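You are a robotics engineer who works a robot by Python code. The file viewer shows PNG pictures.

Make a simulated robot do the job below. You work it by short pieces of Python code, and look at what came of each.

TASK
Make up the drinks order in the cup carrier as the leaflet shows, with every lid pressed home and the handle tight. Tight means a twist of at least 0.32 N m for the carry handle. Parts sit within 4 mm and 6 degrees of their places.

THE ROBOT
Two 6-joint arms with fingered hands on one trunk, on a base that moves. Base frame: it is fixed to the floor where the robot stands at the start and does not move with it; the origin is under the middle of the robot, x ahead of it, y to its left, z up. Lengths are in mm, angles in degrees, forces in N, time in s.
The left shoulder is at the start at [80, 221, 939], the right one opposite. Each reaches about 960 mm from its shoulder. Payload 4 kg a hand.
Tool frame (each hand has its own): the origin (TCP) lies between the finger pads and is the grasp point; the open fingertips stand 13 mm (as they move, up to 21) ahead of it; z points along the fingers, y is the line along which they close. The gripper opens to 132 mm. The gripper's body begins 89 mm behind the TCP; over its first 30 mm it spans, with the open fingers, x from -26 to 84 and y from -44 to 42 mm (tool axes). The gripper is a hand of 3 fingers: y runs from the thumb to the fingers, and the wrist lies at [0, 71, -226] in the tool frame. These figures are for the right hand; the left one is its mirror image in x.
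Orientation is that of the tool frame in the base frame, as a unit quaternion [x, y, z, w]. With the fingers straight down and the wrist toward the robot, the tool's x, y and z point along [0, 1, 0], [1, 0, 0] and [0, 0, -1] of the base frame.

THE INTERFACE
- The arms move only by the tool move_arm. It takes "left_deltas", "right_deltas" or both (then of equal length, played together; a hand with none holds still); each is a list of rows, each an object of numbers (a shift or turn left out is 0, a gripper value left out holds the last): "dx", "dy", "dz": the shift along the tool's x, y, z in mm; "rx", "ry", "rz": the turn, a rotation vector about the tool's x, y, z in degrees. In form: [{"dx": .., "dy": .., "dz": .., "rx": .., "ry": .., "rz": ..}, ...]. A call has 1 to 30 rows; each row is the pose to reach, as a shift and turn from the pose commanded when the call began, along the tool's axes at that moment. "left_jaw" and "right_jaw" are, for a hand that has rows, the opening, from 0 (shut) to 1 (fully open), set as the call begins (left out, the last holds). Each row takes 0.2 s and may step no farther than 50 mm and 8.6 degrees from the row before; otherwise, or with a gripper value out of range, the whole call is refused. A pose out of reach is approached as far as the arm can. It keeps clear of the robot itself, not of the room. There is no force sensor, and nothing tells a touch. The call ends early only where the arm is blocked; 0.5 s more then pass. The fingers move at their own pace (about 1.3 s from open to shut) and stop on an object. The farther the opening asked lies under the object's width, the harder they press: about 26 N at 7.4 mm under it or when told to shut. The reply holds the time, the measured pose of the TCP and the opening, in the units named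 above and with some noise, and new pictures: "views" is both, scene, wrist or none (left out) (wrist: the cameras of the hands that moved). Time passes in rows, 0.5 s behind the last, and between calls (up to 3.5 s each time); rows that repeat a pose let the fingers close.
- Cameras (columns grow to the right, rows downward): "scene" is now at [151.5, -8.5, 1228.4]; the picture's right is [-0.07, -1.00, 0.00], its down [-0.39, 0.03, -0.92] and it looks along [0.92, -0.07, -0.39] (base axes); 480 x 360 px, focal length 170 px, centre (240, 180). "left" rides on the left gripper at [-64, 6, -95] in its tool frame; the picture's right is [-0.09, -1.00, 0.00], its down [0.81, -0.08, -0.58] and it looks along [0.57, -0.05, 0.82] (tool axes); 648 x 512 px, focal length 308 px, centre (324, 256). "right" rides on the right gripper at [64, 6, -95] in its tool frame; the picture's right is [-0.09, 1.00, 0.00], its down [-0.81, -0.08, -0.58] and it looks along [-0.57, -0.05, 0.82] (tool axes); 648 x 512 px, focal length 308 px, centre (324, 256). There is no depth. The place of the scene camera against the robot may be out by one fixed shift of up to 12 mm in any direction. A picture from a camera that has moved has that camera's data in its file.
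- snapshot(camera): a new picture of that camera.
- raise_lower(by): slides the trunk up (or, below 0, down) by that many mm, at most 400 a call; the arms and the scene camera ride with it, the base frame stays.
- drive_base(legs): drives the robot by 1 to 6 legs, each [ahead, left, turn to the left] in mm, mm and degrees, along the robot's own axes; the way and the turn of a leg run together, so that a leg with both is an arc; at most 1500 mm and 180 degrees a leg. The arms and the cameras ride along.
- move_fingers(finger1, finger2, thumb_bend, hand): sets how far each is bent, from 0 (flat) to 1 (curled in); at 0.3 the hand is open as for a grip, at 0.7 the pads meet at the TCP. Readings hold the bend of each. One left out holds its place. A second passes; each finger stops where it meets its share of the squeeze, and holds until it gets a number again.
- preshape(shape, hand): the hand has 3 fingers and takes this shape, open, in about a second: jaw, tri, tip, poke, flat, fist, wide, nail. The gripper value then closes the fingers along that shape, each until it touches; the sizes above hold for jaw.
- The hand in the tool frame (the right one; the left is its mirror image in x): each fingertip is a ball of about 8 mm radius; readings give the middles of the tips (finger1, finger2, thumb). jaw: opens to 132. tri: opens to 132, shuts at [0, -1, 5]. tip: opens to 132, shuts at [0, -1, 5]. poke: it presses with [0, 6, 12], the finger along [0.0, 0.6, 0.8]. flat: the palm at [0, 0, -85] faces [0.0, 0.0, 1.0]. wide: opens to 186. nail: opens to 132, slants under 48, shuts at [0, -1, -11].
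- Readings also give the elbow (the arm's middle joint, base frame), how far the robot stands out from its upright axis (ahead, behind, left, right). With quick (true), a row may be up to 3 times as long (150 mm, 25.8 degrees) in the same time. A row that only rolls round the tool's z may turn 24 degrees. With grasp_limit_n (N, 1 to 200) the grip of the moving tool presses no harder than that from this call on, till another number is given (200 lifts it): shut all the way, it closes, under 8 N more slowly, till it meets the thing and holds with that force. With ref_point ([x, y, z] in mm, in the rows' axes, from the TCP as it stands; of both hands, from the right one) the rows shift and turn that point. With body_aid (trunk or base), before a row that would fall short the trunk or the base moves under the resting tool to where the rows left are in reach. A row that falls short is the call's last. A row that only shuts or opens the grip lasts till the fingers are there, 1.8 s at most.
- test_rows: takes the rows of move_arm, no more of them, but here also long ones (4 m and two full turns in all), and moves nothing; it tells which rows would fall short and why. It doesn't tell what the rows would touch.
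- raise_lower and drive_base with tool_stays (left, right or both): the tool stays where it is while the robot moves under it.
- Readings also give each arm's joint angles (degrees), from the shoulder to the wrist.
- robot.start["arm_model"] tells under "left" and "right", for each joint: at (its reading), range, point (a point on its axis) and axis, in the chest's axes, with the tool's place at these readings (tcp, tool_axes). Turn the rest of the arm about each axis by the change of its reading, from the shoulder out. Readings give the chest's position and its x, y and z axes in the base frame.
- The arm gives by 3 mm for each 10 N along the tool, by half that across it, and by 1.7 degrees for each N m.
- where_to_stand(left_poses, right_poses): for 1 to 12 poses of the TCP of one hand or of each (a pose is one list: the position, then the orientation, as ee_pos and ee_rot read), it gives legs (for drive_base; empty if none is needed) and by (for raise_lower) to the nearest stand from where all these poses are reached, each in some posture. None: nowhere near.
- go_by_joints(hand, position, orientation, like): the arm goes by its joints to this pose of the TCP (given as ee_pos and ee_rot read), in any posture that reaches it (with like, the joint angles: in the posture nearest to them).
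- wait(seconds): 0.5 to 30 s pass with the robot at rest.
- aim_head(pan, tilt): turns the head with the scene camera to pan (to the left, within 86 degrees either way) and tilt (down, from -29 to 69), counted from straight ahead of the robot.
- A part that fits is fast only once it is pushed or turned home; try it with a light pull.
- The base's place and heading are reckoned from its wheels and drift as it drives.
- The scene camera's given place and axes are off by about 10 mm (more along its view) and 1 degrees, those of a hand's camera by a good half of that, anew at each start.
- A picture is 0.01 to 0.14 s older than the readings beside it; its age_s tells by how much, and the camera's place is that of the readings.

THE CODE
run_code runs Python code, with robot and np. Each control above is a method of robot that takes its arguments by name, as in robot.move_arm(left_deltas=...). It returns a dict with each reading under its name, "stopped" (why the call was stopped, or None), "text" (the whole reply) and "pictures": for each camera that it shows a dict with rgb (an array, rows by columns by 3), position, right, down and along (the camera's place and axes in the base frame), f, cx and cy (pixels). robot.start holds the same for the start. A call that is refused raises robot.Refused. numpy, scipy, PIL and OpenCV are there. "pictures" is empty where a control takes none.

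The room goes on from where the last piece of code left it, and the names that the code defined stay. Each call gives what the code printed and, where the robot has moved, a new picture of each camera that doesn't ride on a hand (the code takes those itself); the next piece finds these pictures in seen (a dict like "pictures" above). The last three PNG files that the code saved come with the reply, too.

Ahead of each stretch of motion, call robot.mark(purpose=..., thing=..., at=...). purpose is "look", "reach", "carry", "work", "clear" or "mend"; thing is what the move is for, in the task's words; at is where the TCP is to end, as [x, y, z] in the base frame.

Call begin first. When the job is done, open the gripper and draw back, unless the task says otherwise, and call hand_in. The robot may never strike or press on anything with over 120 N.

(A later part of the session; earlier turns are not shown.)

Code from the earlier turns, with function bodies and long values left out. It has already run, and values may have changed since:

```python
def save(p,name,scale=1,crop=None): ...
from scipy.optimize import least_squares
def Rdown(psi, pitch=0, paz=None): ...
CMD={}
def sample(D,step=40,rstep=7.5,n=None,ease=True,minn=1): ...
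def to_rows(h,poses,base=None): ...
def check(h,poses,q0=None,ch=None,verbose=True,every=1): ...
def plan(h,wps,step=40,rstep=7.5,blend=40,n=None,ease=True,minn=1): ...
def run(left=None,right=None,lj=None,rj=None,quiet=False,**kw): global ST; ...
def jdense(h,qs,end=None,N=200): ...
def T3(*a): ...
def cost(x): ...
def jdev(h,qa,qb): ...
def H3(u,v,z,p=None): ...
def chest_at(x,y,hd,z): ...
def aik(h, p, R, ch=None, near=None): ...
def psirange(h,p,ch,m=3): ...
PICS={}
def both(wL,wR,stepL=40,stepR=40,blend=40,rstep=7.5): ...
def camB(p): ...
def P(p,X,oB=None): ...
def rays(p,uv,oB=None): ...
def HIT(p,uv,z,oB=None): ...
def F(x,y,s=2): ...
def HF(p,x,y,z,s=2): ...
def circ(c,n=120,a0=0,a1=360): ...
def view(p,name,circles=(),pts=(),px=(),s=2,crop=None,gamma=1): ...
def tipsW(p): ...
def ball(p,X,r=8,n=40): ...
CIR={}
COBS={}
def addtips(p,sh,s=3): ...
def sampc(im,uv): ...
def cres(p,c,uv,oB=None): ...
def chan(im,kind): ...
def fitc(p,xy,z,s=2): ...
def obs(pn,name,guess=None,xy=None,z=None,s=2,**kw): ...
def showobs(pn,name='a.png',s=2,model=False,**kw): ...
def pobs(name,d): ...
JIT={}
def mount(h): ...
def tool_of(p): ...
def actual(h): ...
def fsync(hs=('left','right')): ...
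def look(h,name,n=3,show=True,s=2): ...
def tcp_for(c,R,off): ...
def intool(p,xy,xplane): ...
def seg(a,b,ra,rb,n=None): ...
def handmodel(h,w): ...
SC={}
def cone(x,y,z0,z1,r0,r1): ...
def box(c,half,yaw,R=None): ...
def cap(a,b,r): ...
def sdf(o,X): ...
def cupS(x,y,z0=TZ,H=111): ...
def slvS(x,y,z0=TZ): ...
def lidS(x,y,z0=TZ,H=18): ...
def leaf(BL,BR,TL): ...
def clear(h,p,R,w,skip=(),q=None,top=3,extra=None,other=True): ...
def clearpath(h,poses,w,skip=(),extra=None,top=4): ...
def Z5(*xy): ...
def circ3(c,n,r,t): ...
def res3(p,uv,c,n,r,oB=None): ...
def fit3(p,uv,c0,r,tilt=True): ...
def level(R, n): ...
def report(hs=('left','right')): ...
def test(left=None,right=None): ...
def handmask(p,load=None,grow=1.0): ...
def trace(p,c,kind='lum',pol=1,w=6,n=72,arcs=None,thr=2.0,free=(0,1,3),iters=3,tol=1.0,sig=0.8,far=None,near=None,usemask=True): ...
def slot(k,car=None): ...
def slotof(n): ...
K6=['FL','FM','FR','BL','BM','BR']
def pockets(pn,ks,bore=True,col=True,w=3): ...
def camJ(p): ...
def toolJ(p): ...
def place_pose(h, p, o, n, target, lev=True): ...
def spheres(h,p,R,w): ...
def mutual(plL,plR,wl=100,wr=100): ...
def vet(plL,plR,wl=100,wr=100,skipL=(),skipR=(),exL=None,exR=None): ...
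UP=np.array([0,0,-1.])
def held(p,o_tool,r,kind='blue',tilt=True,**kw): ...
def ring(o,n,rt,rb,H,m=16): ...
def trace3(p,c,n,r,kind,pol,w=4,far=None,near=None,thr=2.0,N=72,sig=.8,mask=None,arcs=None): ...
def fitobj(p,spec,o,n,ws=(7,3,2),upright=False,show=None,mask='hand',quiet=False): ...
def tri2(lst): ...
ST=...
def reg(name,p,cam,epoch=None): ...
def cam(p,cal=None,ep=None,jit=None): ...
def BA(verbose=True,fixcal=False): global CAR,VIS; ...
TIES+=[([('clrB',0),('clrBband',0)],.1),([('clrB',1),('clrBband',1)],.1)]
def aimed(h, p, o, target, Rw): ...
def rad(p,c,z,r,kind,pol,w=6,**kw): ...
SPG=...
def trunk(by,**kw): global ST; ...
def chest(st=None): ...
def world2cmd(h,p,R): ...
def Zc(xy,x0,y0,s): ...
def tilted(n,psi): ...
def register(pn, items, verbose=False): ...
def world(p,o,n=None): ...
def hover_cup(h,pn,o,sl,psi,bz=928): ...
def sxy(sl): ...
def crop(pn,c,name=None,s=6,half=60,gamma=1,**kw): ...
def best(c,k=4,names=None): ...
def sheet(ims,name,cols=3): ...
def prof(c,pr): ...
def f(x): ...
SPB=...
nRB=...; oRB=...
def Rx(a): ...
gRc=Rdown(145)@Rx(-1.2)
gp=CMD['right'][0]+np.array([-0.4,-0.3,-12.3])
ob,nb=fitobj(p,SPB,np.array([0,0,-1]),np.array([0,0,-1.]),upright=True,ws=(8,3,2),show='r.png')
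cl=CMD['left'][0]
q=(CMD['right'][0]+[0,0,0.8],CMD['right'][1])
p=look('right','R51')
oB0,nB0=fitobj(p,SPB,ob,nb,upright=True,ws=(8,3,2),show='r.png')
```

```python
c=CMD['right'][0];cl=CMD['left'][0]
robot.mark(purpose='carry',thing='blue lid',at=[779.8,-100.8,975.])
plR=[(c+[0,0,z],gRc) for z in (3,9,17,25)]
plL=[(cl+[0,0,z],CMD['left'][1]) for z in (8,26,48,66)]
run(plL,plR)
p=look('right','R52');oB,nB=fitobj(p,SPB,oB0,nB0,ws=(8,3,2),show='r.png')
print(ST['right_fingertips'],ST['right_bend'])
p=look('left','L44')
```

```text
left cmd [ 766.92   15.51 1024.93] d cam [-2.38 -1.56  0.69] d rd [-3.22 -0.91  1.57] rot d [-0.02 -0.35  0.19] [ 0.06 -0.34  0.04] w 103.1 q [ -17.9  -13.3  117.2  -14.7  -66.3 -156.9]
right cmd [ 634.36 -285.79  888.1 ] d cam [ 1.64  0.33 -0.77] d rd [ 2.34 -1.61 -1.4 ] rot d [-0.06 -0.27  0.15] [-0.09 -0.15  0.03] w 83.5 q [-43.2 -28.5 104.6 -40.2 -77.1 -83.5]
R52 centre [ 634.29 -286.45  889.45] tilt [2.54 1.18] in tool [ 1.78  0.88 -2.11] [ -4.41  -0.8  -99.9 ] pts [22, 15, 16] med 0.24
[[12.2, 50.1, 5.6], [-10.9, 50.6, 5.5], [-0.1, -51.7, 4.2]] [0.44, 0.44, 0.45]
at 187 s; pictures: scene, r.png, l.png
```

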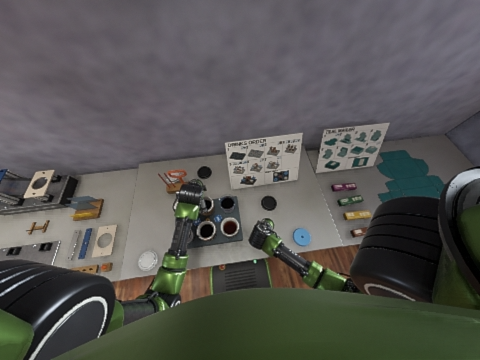

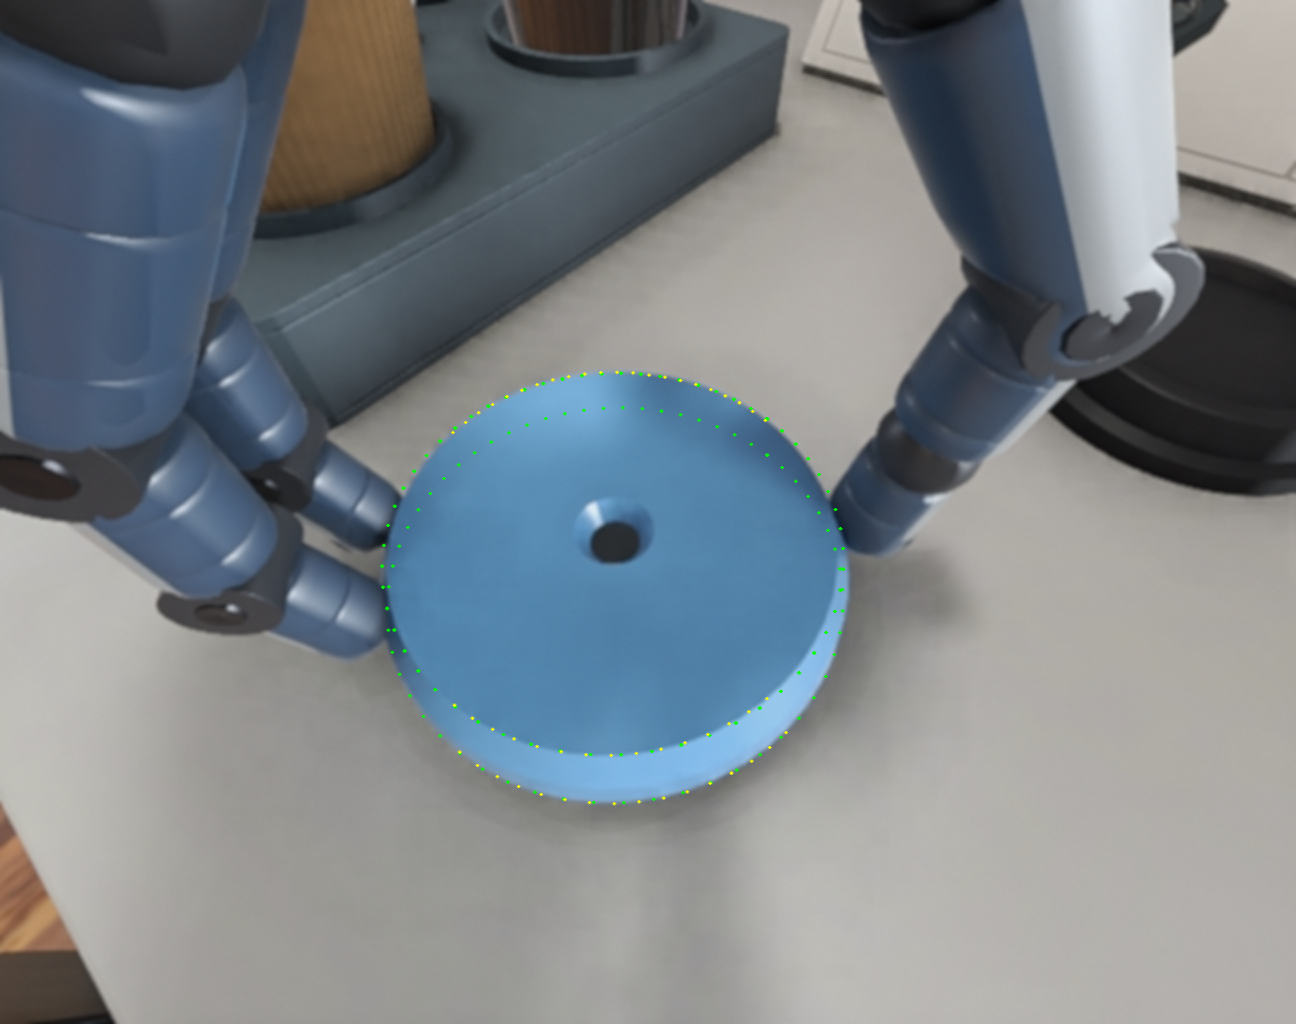

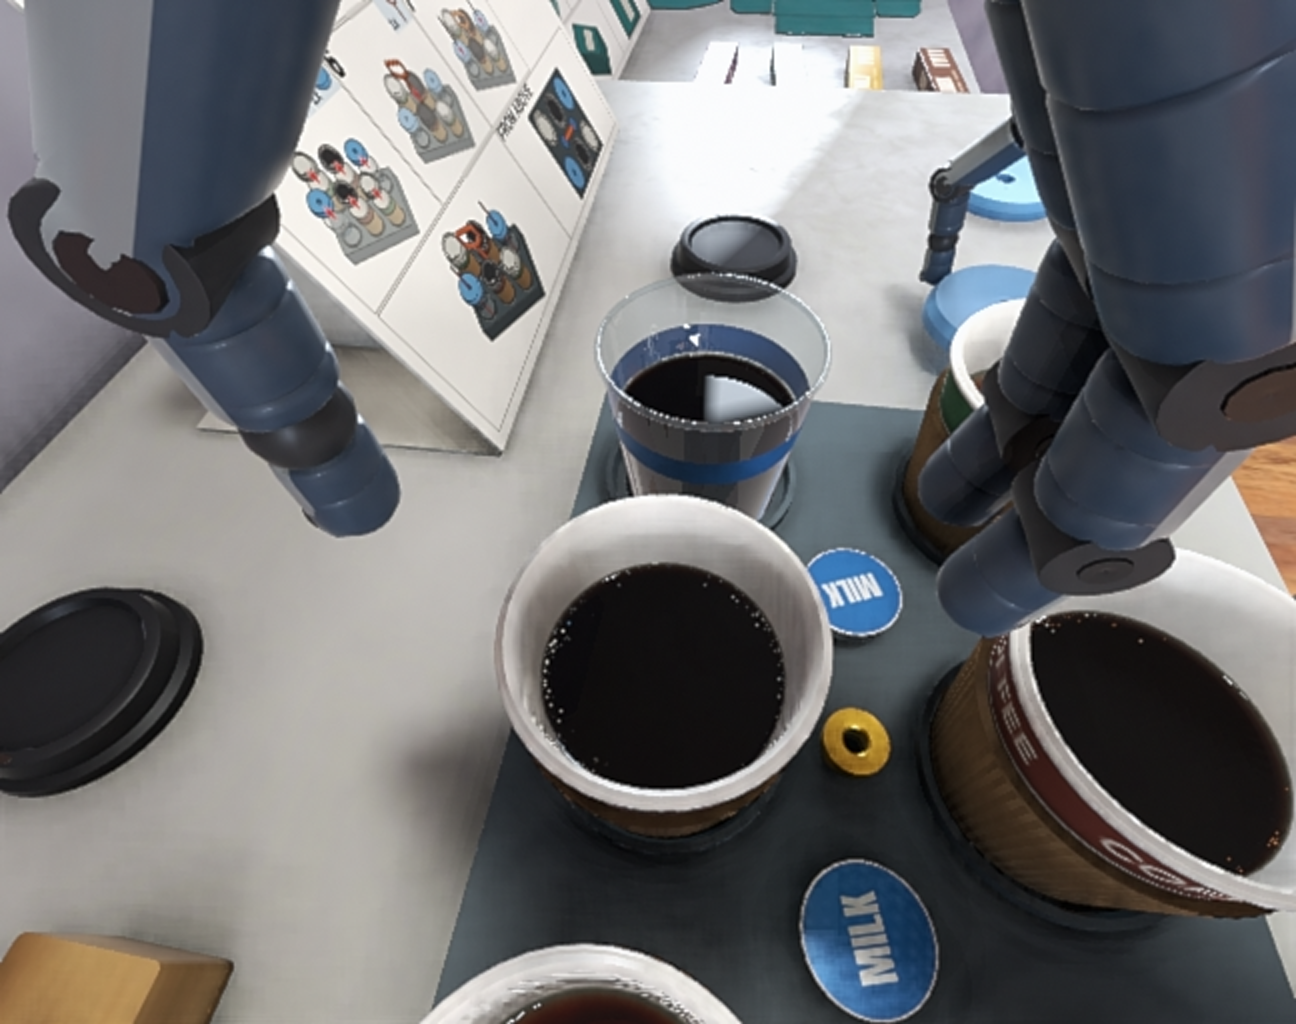

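```python
for k in K6: CIR['r'+k]=np.r_[slot(k),968.8,44.5 if k not in('FL','BR') else 43.3]
def rim(pn,k,arcs=None,**kw):
    a=dict(kind='lin',pol=1,w=4,free=(0,1),thr=1.5);a.update(kw)
    return obs(pn,'r'+k,arcs=arcs,**a)
for pn in ('L43','L44','L31','L37','R37','R43','R47','L38'): handmask(PICS[pn])
rim('L44','BM');rim('L43','BM');rim('L44','FM');rim('L41','FM');rim('L31','FM');rim('L31','FR');rim('R37','FR');rim('L35','FR');rim('R43','BL');rim('L44','BL',far=60)
for pn in ('L44','L43','L37','R47'): rim(pn,'BR',pol=0,w=3)
obs('L44','nut',kind='brown',w=4,far=90,free=(0,1));obs('L43','nut',kind='brown',w=4,far=90,free=(0,1));obs('L41','nut',kind='brown',w=4,far=90,free=(0,1))
obs('L44','creamLw',kind='blue',w=4,free=(0,1));obs('L44','creamRw',kind='blue',w=4,free=(0,1));obs('L43','creamLw',kind='blue',w=4,free=(0,1));obs('L31','creamLw',kind='blue',w=4,free=(0,1));obs('L37','creamRw',kind='blue',w=4,free=(0,1));obs('R43','creamLw',kind='blue',w=5,free=(0,1))
obs('R47','blB',kind='lin',pol=-1,w=4,near=70,free=(0,1));obs('R47','blA',kind='lin',pol=-1,w=4,near=70,free=(0,1));obs('L44','blA',kind='lin',pol=-1,w=4,near=70,free=(0,1))
BA(verbose=['r'+k for k in K6]+['nut','creamLw','creamRw'])
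for k in K6: print(k,CIR['r'+k][:2]-slot(k))
print({k:JIT[k] for k in ('L44','L43','R47','R43')})
view(PICS['L44'],'l.png',circles=[CIR['r'+k] for k in ('BR','BM','FM','FR','BL')]+[CIR['nut']],px=[COBS[('L44','rBR')]])
view(PICS['R47'],'r.png',circles=[CIR['r'+k] for k in ('BR','FR')],px=[COBS[('R47','rBR')]],crop=(180,0,420,220),s=4)
```

```text
L44 rBM [765.05  13.42 968.8   44.5 ] 53
L43 rBM [763.11  13.7  968.8   44.5 ] 25
L44 rFM [634.28  -7.82 968.8   44.5 ] 26
L41 rFM [632.03  -9.49 968.8   44.5 ] 33
L31 rFM [632.24  -7.09 968.8   44.5 ] 52
L31 rFR [ 650.21 -120.57  968.8    44.5 ] 36
R37 rFR [ 650.1  -121.14  968.8    44.5 ] 59
L35 rFR [ 649.9  -119.12  968.8    44.5 ] 28
R43 rBL [745.56 125.76 968.8   44.5 ] 19
L44 rBL [744.81 127.07 968.8   44.5 ] 0
L44 rBR [ 781.44 -104.71  968.8    43.3 ] 53
L43 rBR [ 781.24 -104.49  968.8    43.3 ] 49
L37 rBR [ 779.99 -100.87  968.8    43.3 ] 26
R47 rBR [ 778.76 -101.69  968.8    43.3 ] 51
L44 nut [698.25   2.52 898.5   11.8 ] 36
L43 nut [698.03   4.25 898.5   11.8 ] 35
L41 nut [696.31   0.62 898.5   11.8 ] 36
L44 creamLw [690.05  58.43 903.5   18.01] 72
L44 creamRw [707.87 -53.04 903.59  17.9 ] 56
L43 creamLw [689.61  59.47 903.5   18.01] 46
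L31 creamLw [688.52  59.82 903.5   18.01] 70
L37 creamRw [706.26 -52.6  903.59  17.9 ] 36
R43 creamLw [689.38  58.33 903.5   18.01] 72
R47 blB [ 813.44 -340.33  851.31   46.96] 28
R47 blA [1018.57   61.56  851.3    47.11] 27
L44 blA [1021.09   63.3   851.3    47.11] 28
L [ 0.64 -5.23 -0.9  -0.42  0.89  0.71] R [-3.73  0.92 -4.8   0.62 -0.95  0.5 ] ep1 [-0.28  0.93  0.05] car [697.27   3.1    8.72 132.11 115.2 ] [0.33 0.3  0.05]
creamLw [688.71  58.76 903.27  18.08] [0.33 0.31 1.04 0.04]
creamRw [706.7  -52.7  903.65  17.93] [0.35 0.31 1.05 0.06]
nut [697.27   3.15 898.22  11.85] [0.33 0.3  1.05 0.09]
rBL [745.03 126.08 967.92  44.17] [ 2.88 16.03 22.8  10.73]
rBM [762.72  14.69 970.46  43.47] [0.41 0.52 1.25 0.29]
rBR [ 779.6  -100.51  970.62   42.35] [0.39 0.39 1.06 0.12]
rFM [632.61  -7.94 967.81  44.56] [0.36 0.35 1.05 0.14]
rFR [ 650.19 -120.62  968.19   44.47] [0.42 0.48 1.07 0.14]
worst px [(('L2', 'slvM'), 1.43), (('L1', 'hdb'), 1.43), (('L19', 'bBLb'), 1.38), (('R35', 'sBM'), 1.18), (('L43', 'rBM'), 1.16)]
FL [-0.21  0.07]
FM [ 0.62 -1.03]
FR [0.75 0.15]
BL [-0.07 -0.9 ]
BM [0.16 1.58]
BR [-0.43  0.24]
{'L44': array([-1.38, -0.67, -0.33,  0.05,  0.07, -0.02]), 'L43': array([-0.59,  0.27,  0.01,  0.  , -0.07, -0.1 ]), 'R47': array([-0.01,  1.81, -0.58, -0.02,  0.04,  0.01]), 'R43': array([ 0.29,  0.55, -0.2 , -0.02,  0.02,  0.02])}
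at 187 s; pictures: l.png, r.png
```

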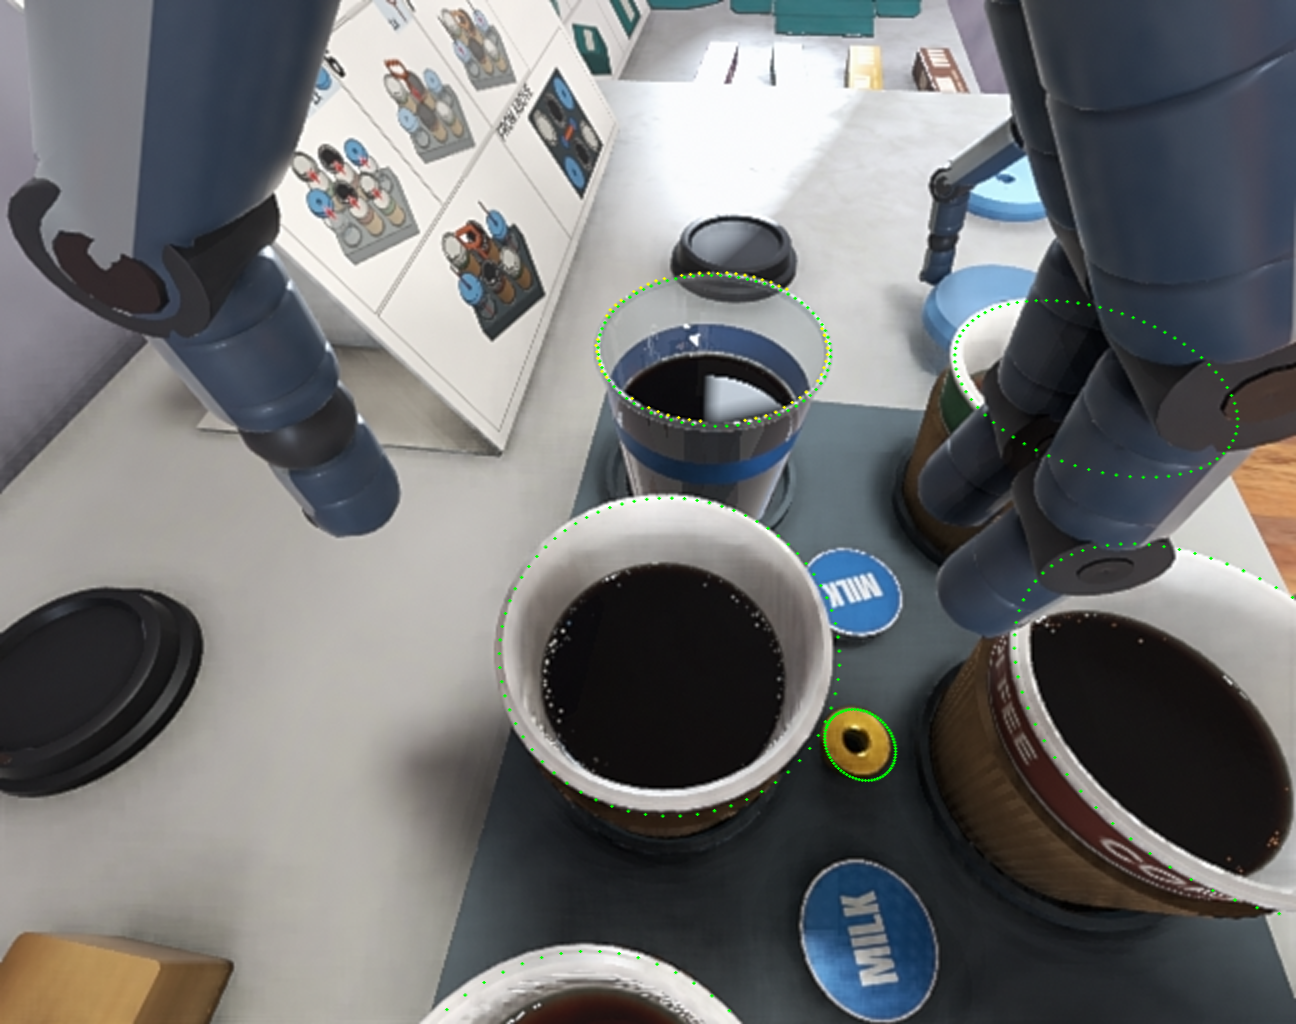

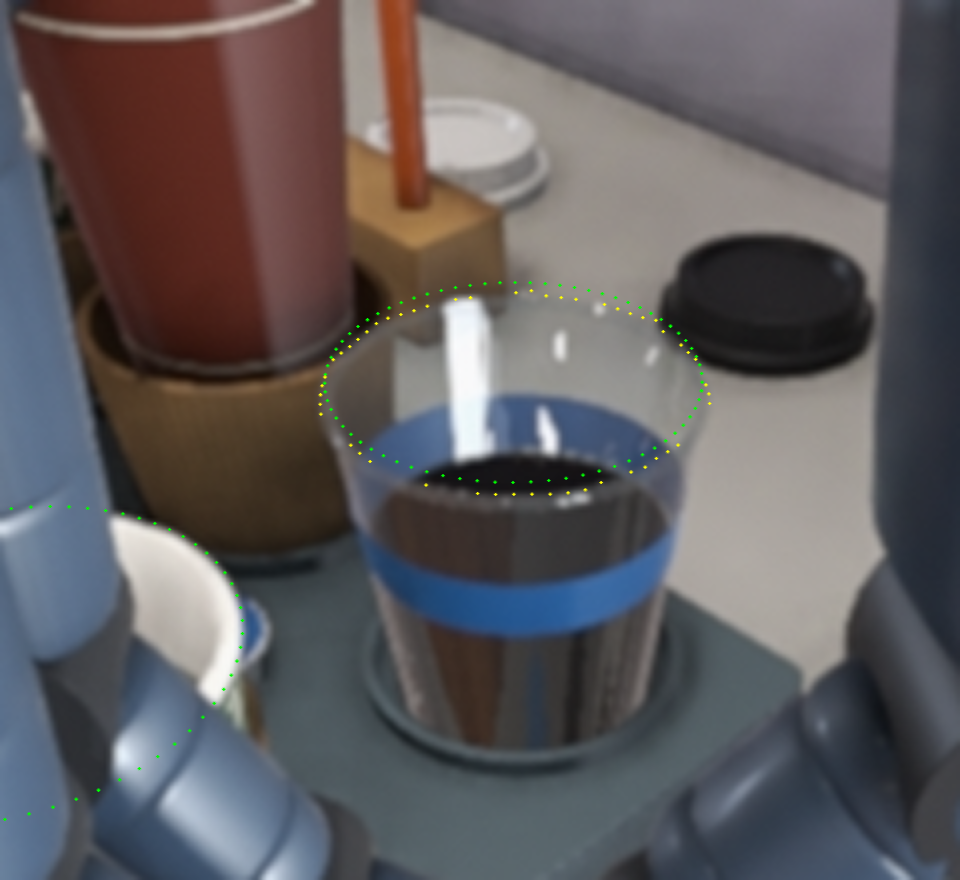

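```python
def camtool(p): 
    t,R=p['tool'];return R.T@(cam(p)[0]-t)
print(camtool(PICS['R52']))
SPB2=[(0,42.6,dict(kind='blue',pol=1,far=50)),(0,42.6,dict(kind='lum',pol=-1,arcs=[(75,180)],thr=.5)),(0,7.55,dict(kind='lum',pol=0,thr=1.0,N=36)),(14.2,46.2,dict(kind='blue',pol=1,near=35))]
for pn,o_ in [('R48',[.4,0,8.5]),('R49',[.7,-.8,-1.4]),('R51',[1.5,1.3,-.6]),('R52',[1.5,1.3,-.6])]:
    p=PICS[pn];o,n=fitobj(p,SPB2,np.array(o_,float),np.array([0,0.01,-1.]),ws=(3,2,2),show='r.png');print('   true n',p['tool'][1].T@UP*100)
a=PICS['R51']['rgb'][::-1,::-1][170:410,180:440].astype(float);b=PICS['R52']['rgb'][::-1,::-1][170:410,180:440].astype(float)
im=np.stack([a[...,2]-a[...,0],b[...,2]-b[...,0],b[...,2]-b[...,0]],2);save(np.clip(im*2,0,255).astype(np.uint8),'a.png',4)
```

```text
[ 66.35   2.47 -99.46]
R48 centre [ 636.63 -286.26  865.4 ] tilt [0.26 0.82] in tool [0.83 0.18 7.57] [ -1.51   2.2  -99.96] pts [20, 25, 21, 14] med 0.30
   true n [ 0.08 -1.75 99.98]
R49 centre [ 636.55 -286.23  865.59] tilt [0.55 0.81] in tool [ 1.08 -0.59 -2.41] [ -1.9    0.72 -99.98] pts [20, 26, 17, 14] med 0.28
   true n [  0.19  -0.71 100.  ]
R51 centre [ 635.18 -286.67  865.35] tilt [-0.28 -1.18] in tool [ 1.75  0.75 -0.16] [  1.75   0.34 -99.98] pts [20, 8, 29, 14] med 0.25
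   true n [ 0.23 -1.11 99.99]
R52 centre [ 634.   -286.24  887.38] tilt [ 0.11 -1.16] in tool [ 1.79  1.2  -0.03] [  1.36   0.35 -99.99] pts [20, 7, 29, 14] med 0.20
   true n [ 0.18 -1.66 99.99]
at 187 s; pictures: r.png, a.png
```

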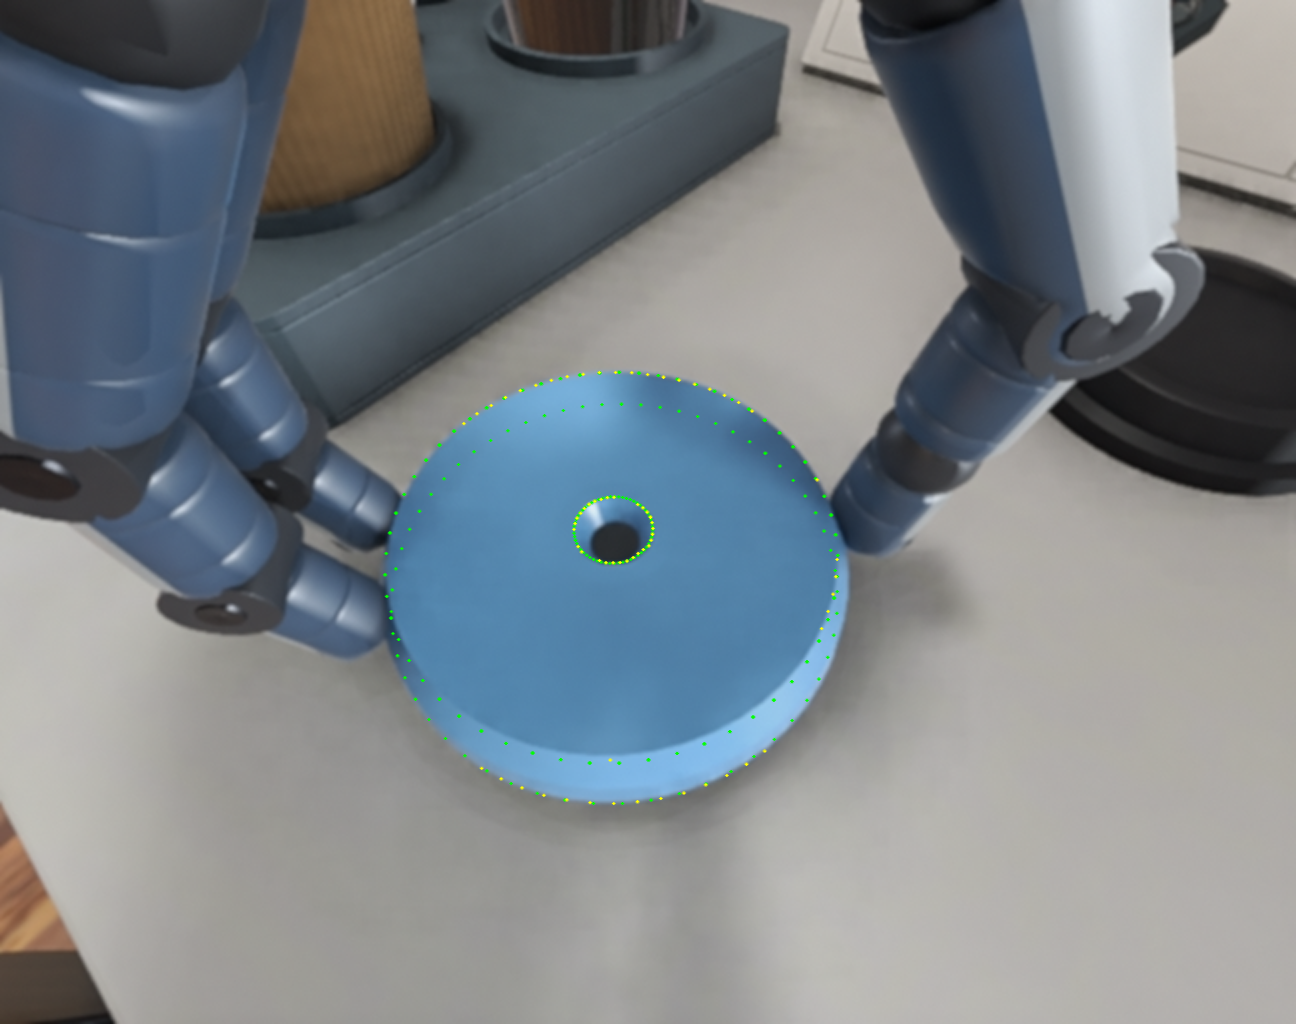

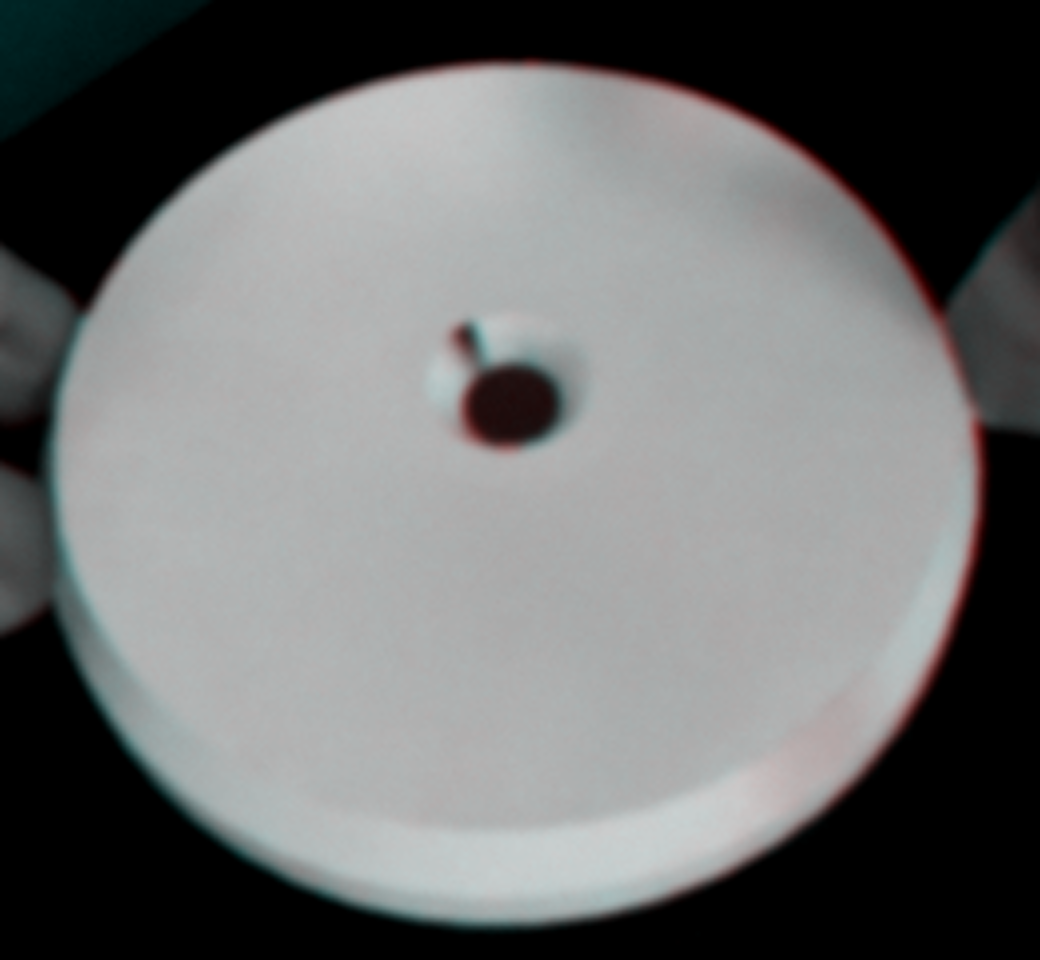

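```python
oB=np.array([1.4,1.6,-0.7]);nB=np.array([-.002,.011,-1]);nB/=np.linalg.norm(nB)
def lidR(psi,n): return level(Rdown(psi),n)
def aim0(h,p,o,target,Rw):
    t,R=p['tool'];cp,cR=CMD[h];return cp+(np.array(target,float)-Rw@o-t),Rw@R.T@cR
hp,hR=aim0('right',PICS['R52'],oB,np.r_[CIR['rBR'][:2],970.3+14.3+13],lidR(180,nB))
c=CMD['right'][0];cl=CMD['left'][0]
wR=[(c+[0,0,40],gRc),(np.array([715,-225,1012]),lidR(158,nB)),(hp+[0,0,16],hR),(hp,hR)]
RwL=Rdown(-48)@Rx(-0.8)
wL=[(np.array([660,200,1035]),Rdown(-122)),(np.array([540,285,990]),Rdown(-62)),(np.array([507,290,905]),RwL)]
plR=plan('right',wR,step=22,blend=45);plL=plan('left',wL,step=42,blend=40)
print(len(plL),len(plR),hp)
exR=ring(oB,nB,46,46,14.3)
if vet(plL,plR,116,84,exR=exR):
    robot.mark(purpose='carry',thing='blue lid',at=[float(hp[0]),float(hp[1]),976.])
    run(plL,plR,lj=0.87)
    p=look('right','R53');o_,n_=fitobj(p,SPB2,oB,nB,ws=(3,2,2))
    view(p,'r.png',circles=[CIR['r'+k] for k in ('BR','BM','FM','FR','BL')]+[CIR['colBR'],CIR['creamRw']])
    p=look('left','L45')
```

```text
18 16 [779.55 -99.44 997.65]
left rows 18 worst err 0.0 min margin 16.5
left clearance [(30.1, 'wlA', 'thumbT', 17), (38.8, 'cFL', 'fingerT', 10), (45.8, 'cBL', 'thumbT', 2), (46.9, 'cBM', 'fingerT', 0)]
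right rows 16 worst err 0.0 min margin 29.2
right clearance [(14.4, 'cBR', 'load', 15), (30.0, 'cBM', 'load', 15), (32.4, 'cFR', 'fingerT', 10), (47.9, 'sBM', 'load', 15)]
between arms (np.float64(191.8), 0)
left cmd [507. 290. 905.] d cam [-4.73 -0.13  0.41] d rd [-4.2 -0.8  0.6] rot d [-0.04 -0.28 -0.21] [-0.24 -0.16 -0.06] w 115.4 q [ 44.6 -20.5 103.  -39.2 -77.  -94.1]
right cmd [779.55 -99.44 997.65] d cam [ 2.46 -0.09 -1.82] d rd [ 0.35 -1.36 -2.35] rot d [-0.   -0.07 -0.33] [-0.01  0.09 -0.33] w 83.0 q [ -41.3   -0.9  100.3  -30.4  -74.2 -127.7]
R53 centre [ 780.84 -100.2   994.76] tilt [-0.2  -0.26] in tool [0.67 1.14 1.08] [  0.44   1.76 -99.98] pts [13, 30, 31, 4] med 0.38
at 192 s; pictures: scene, r.png, l.png
```

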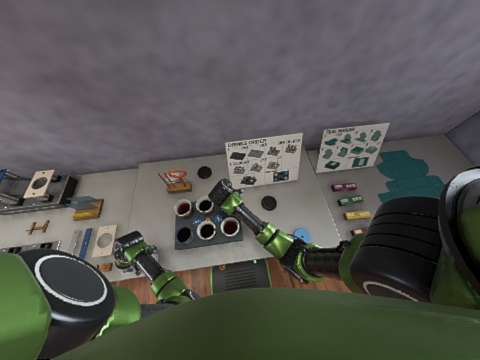

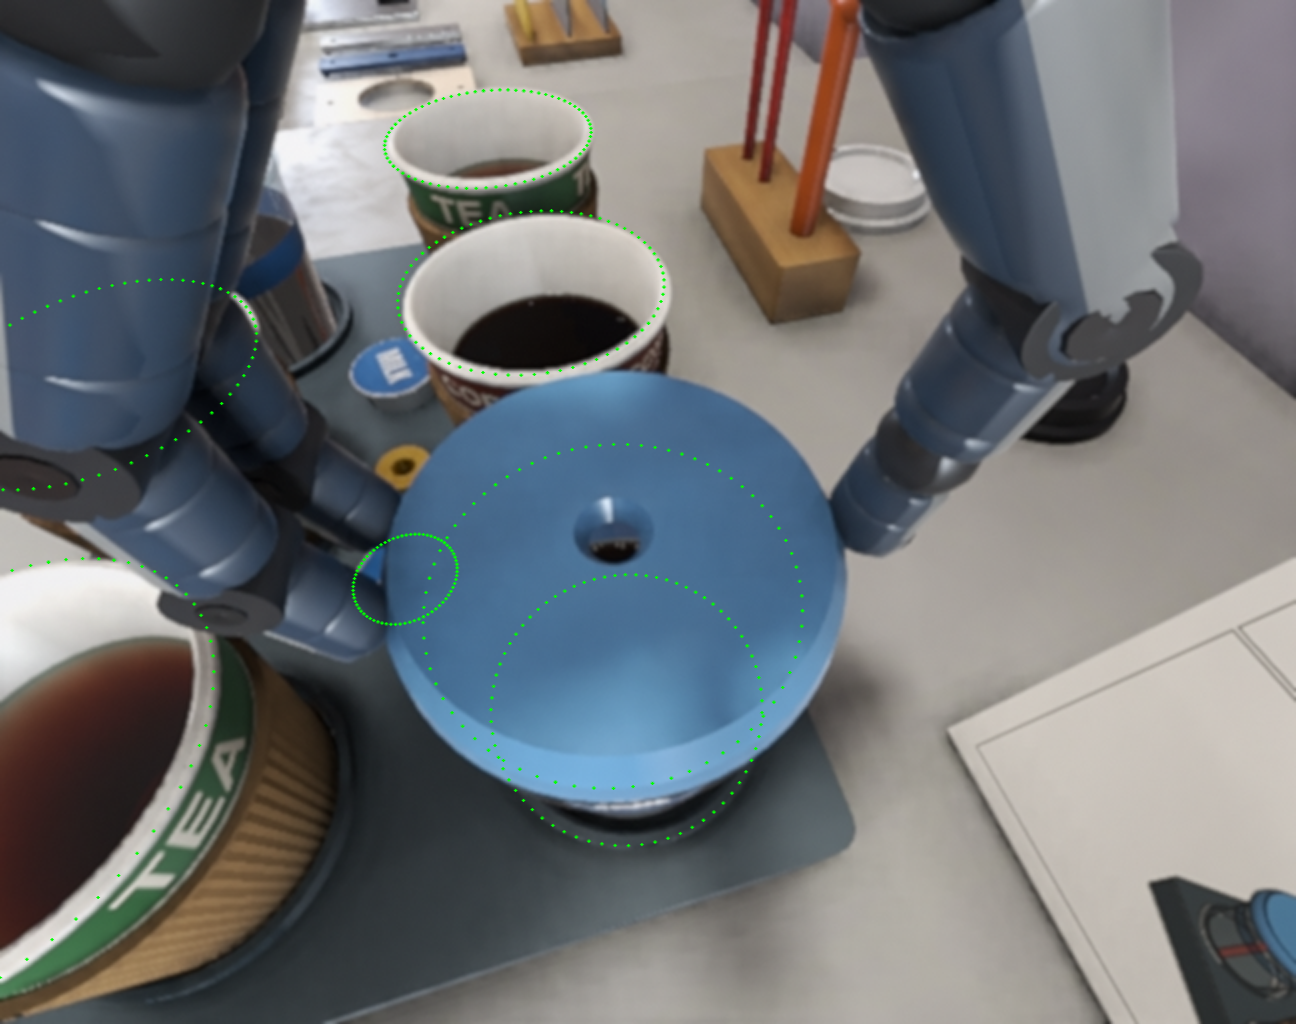

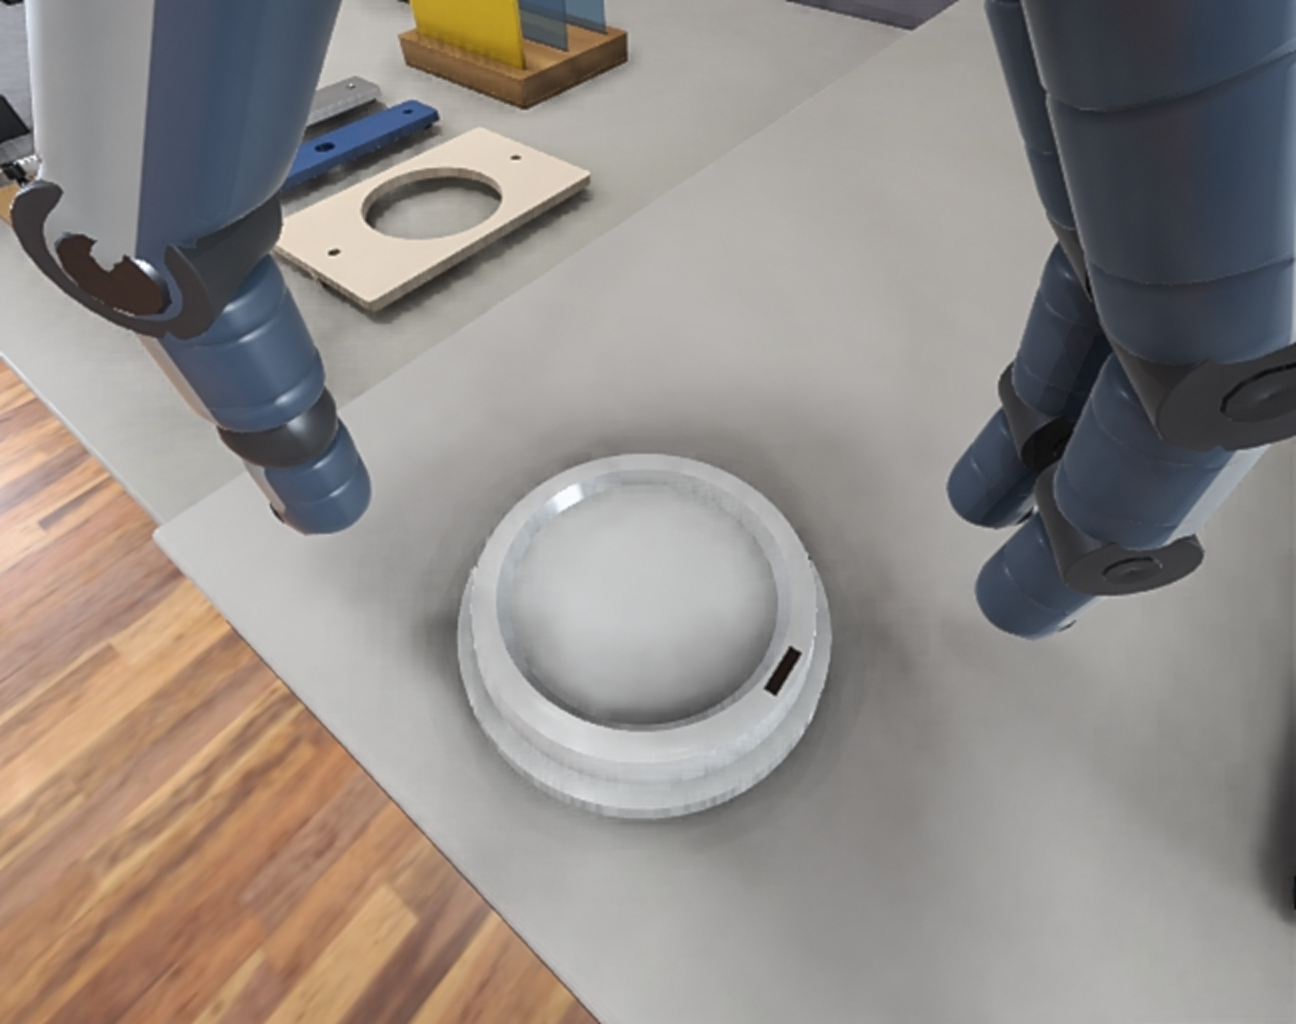

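```python
p=PICS['R53'];handmask(p,ring(oB,nB,46,46,14.3))
def rim(pn,k,arcs=None,**kw):
    a=dict(kind='lin',pol=1,w=4,free=(0,1),thr=1.5);a.update(kw)
    return obs(pn,'r'+k,arcs=arcs,**a)
TIES.append(([('r'+k,2) for k in ('FM','FR','BL','BM')],0.3));TIES.append(([('r'+k,3) for k in ('FM','FR','BL','BM')],0.05))
rim('R53','BM');rim('R53','BL');rim('R53','FR');obs('R53','nut',kind='brown',w=4,far=90,free=(0,1));obs('R53','creamLw',kind='blue',w=4,free=(0,1))
obs('R53','colBR',kind='lum',pol=1,w=3,near=50,free=(0,1),usemask=False)
BA(verbose=['r'+k for k in K6]);print(JIT['R53'])
a=PICS['R52']['rgb'][::-1,::-1][170:430,180:440].astype(float);b=PICS['R53']['rgb'][::-1,::-1][170:430,180:440].astype(float)
im=np.stack([a[...,2]-a[...,0],b[...,2]-b[...,0],b[...,2]-b[...,0]],2);save(np.clip(im*2,0,255).astype(np.uint8),'a.png',4)
view(p,'r.png',crop=(220,340,400,440),s=7,gamma=.7)
print(world(p,oB,nB))
```

```text
R53 rBM [764.56  10.82 970.46  43.47] 58
R53 rBL [746.3  124.67 967.92  44.17] 38
R53 rFR [ 651.55 -121.35  968.19   44.47] 25
R53 nut [698.25   2.59 898.22  11.85] 20
R53 creamLw [690.47  59.2  903.27  18.08] 51
R53 colBR [ 780.87 -101.8   896.07   43.92] 17
L [ 0.73 -5.28 -0.84 -0.42  0.9   0.71] R [-3.69  0.89 -4.7   0.61 -0.96  0.51] ep1 [-0.21  0.9   0.03] car [697.38   3.14   8.69 132.17 115.25] [0.33 0.29 0.05]
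rBL [744.95 126.28 967.49  44.32] [0.39 0.39 1.05 0.09]
rBM [763.28  13.71 968.5   44.29] [0.35 0.32 1.03 0.08]
rBR [ 779.74 -100.57  970.38   42.41] [0.38 0.38 1.05 0.12]
rFM [632.91  -7.64 968.    44.35] [0.35 0.32 1.04 0.09]
rFR [ 650.66 -120.7   967.92   44.35] [0.37 0.34 1.04 0.09]
worst px [(('L2', 'slvM'), 1.44), (('L1', 'hdb'), 1.44), (('L43', 'rBM'), 1.41), (('L19', 'bBLb'), 1.4), (('R35', 'sBM'), 1.17)]
[ 0.79  0.38  0.39  0.    0.08 -0.05]
(array([ 779.51, -100.29,  996.47]), array([0., 0., 1.]))
at 192 s; pictures: a.png, r.png
```

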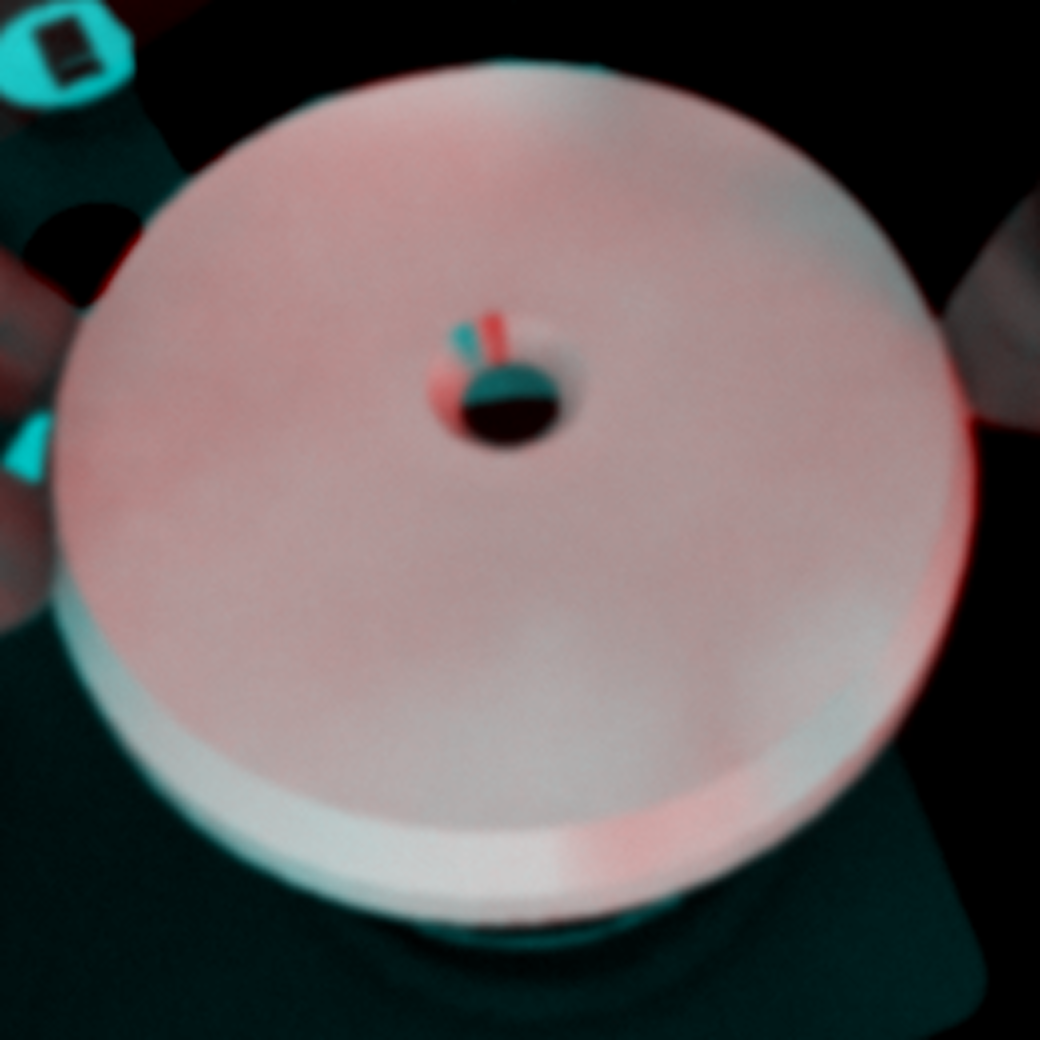

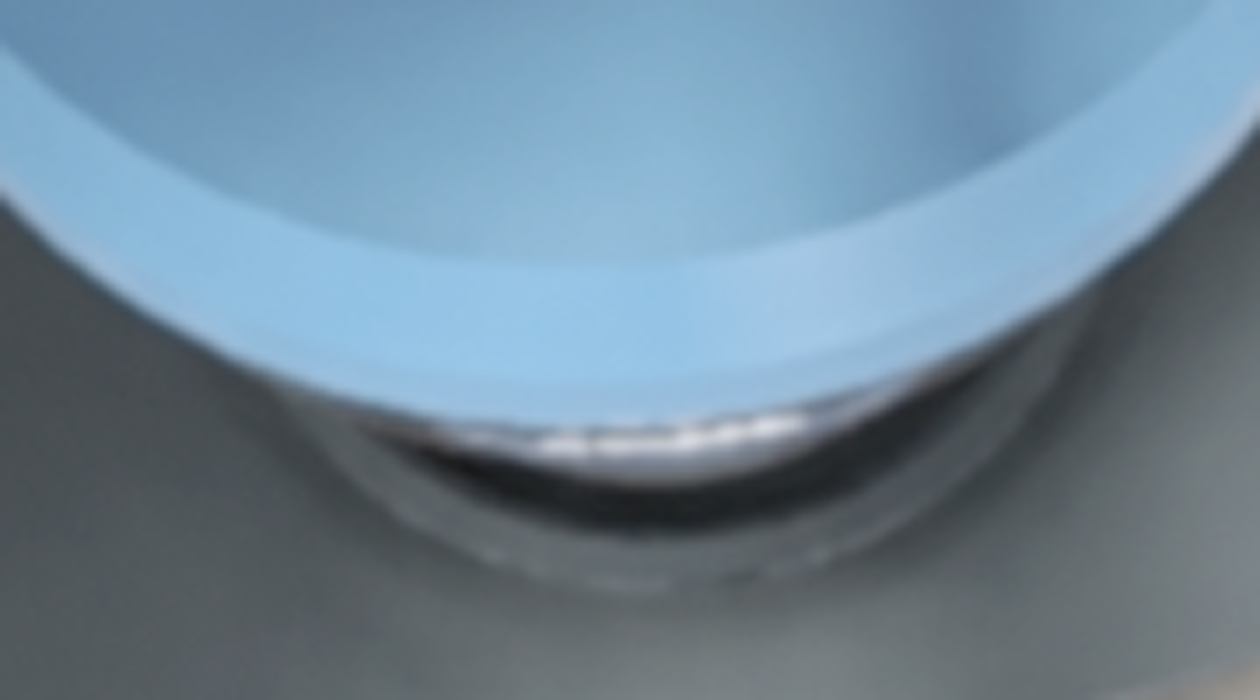

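```python
p=PICS['L45'];handmask(p)
c1=fitc(p,[(648,454),(530,497),(770,505),(472,600),(815,590),(645,763)],869.6);print(c1)
c1,u1=trace(p,c1,kind='lin',pol=1,w=3,far=65,free=(0,1,3),thr=1);print(c1,len(u1))
c2,u2=trace(p,np.r_[c1[:3],34],kind='lin',pol=-1,w=4,near=60,free=(0,1,3),thr=1);print(c2,len(u2))
c3,u3=trace(p,np.r_[c1[:2],850.5,47],kind='lin',pol=1,w=4,near=70,free=(0,1,3),thr=1);print(c3,len(u3))
c4,u4=trace(p,np.r_[c1[:3],39.5],kind='lin',pol=1,w=3,near=50,free=(0,1),thr=.5);print(c4,len(u4))
def f(x): return np.r_[cres(p,np.r_[x[:2],869.6,x[2]],np.r_[u1,u4]),cres(p,np.r_[x[:2],869.6,x[3]],u2),cres(p,np.r_[x[:2],x[5],x[4]],u3),(x[5]-850.3)/.5]
s=least_squares(f,[c1[0],c1[1],39.5,34,47,850.3],loss='cauchy',f_scale=.5);x=s.x;print(x,np.median(np.abs(s.fun)))
view(p,'l.png',circles=[np.r_[x[:2],869.6,x[2]],np.r_[x[:2],869.6,x[3]],np.r_[x[:2],x[5],x[4]]],crop=(210,210,440,425),s=5)
wA=x.copy();print(p['tool'][0])
```

```text
[500.85 293.35 869.6   40.13]
[501.14 293.75 869.6   40.31] 26
[501.07 293.75 869.6   34.51] 24
[501.08 293.58 850.5   47.43] 23
[501.14 293.75 869.6   39.5 ] 0
[501.12 293.73  40.33  34.52  47.55 850.29] 0.06782512112312292
[502.27 289.87 905.41]
at 192 s; pictures: l.png
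```

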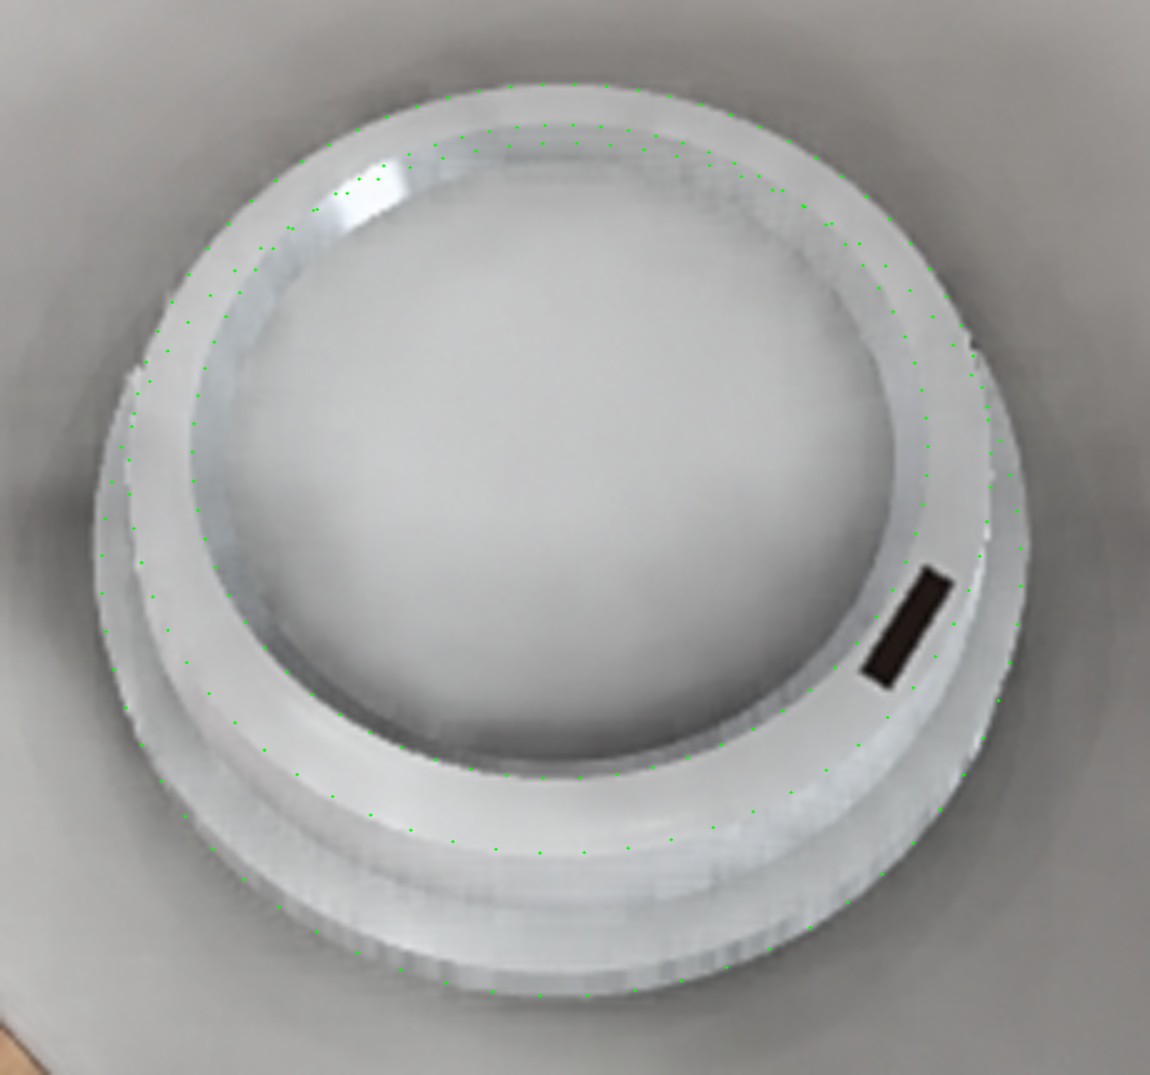

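```python
SPW=[(0,40.33,dict(kind='lin',pol=1,far=60,thr=1)),(0,34.5,dict(kind='lin',pol=-1,near=55,thr=1)),(19.3,47.55,dict(kind='lin',pol=1,near=65,thr=1))]
tp,tR=place_pose('right',PICS['R53'],oB,nB,np.r_[CIR['rBR'][:2],975.0])
p=PICS['L45'];nW=np.array([0,np.sin(np.radians(.8)),-np.cos(np.radians(.8))])
gp,gR=aim0('left',p,np.array([0,1.0,-0.6]),np.r_[wA[:2],869.6],lidR(-48,nW))
plR=[(tp+[0,0,z],tR) for z in (16,11,7,3.5,0)]
plL=plan('left',[(gp+[0,0,15],gR),(gp,gR)],step=10,blend=10,n=5)
print(tp,gp)
robot.mark(purpose='work',thing='blue lid',at=[float(x) for x in tp])
run(plL,plR)
p=look('right','R54');o_,n_=fitobj(p,SPB2,oB,nB,ws=(4,2,2));print(ST['right_fingertips'])
p=look('left','L46');oW,n_=fitobj(p,SPW,np.array([0,1,-.6]),nW,ws=(6,3,2),upright=True,show='l.png')
```

```text
[779.78 -99.72 976.19] [505.18 294.6  868.57]
left cmd [505.18 294.6  868.57] d cam [-5.06 -2.56  2.15] d rd [-5.38 -1.4   2.03] rot d [-0.17 -0.02  0.26] [-0.2  -0.03  0.14] w 115.4 q [ 45.1 -18.4  95.2 -40.5 -73.  -90.4]
right cmd [779.78 -99.72 976.19] d cam [ 1.03 -0.87  1.11] d rd [ 0.42 -2.38 -0.19] rot d [-0.14 -0.02 -0.28] [-0.12 -0.18 -0.25] w 81.5 q [ -41.3   -1.1   97.1  -31.   -71.2 -126. ]
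R54 centre [ 778.63 -101.4   977.18] tilt [ 0.41 -0.72] in tool [0.83 2.17 0.15] [  1.29   0.41 -99.99] pts [20, 28, 19, 1] med 0.33
[[11.8, 51.2, 4.6], [-10.9, 50.6, 5.5], [0.3, -50.8, 2.8]]
L46 centre [501.2  292.62 870.04] tilt [0. 0.] in tool [1.2  0.29 0.67] [ -0.49   1.26 -99.99] pts [24, 22, 24] med 0.09
at 193 s; pictures: scene, r.png, l.png
```

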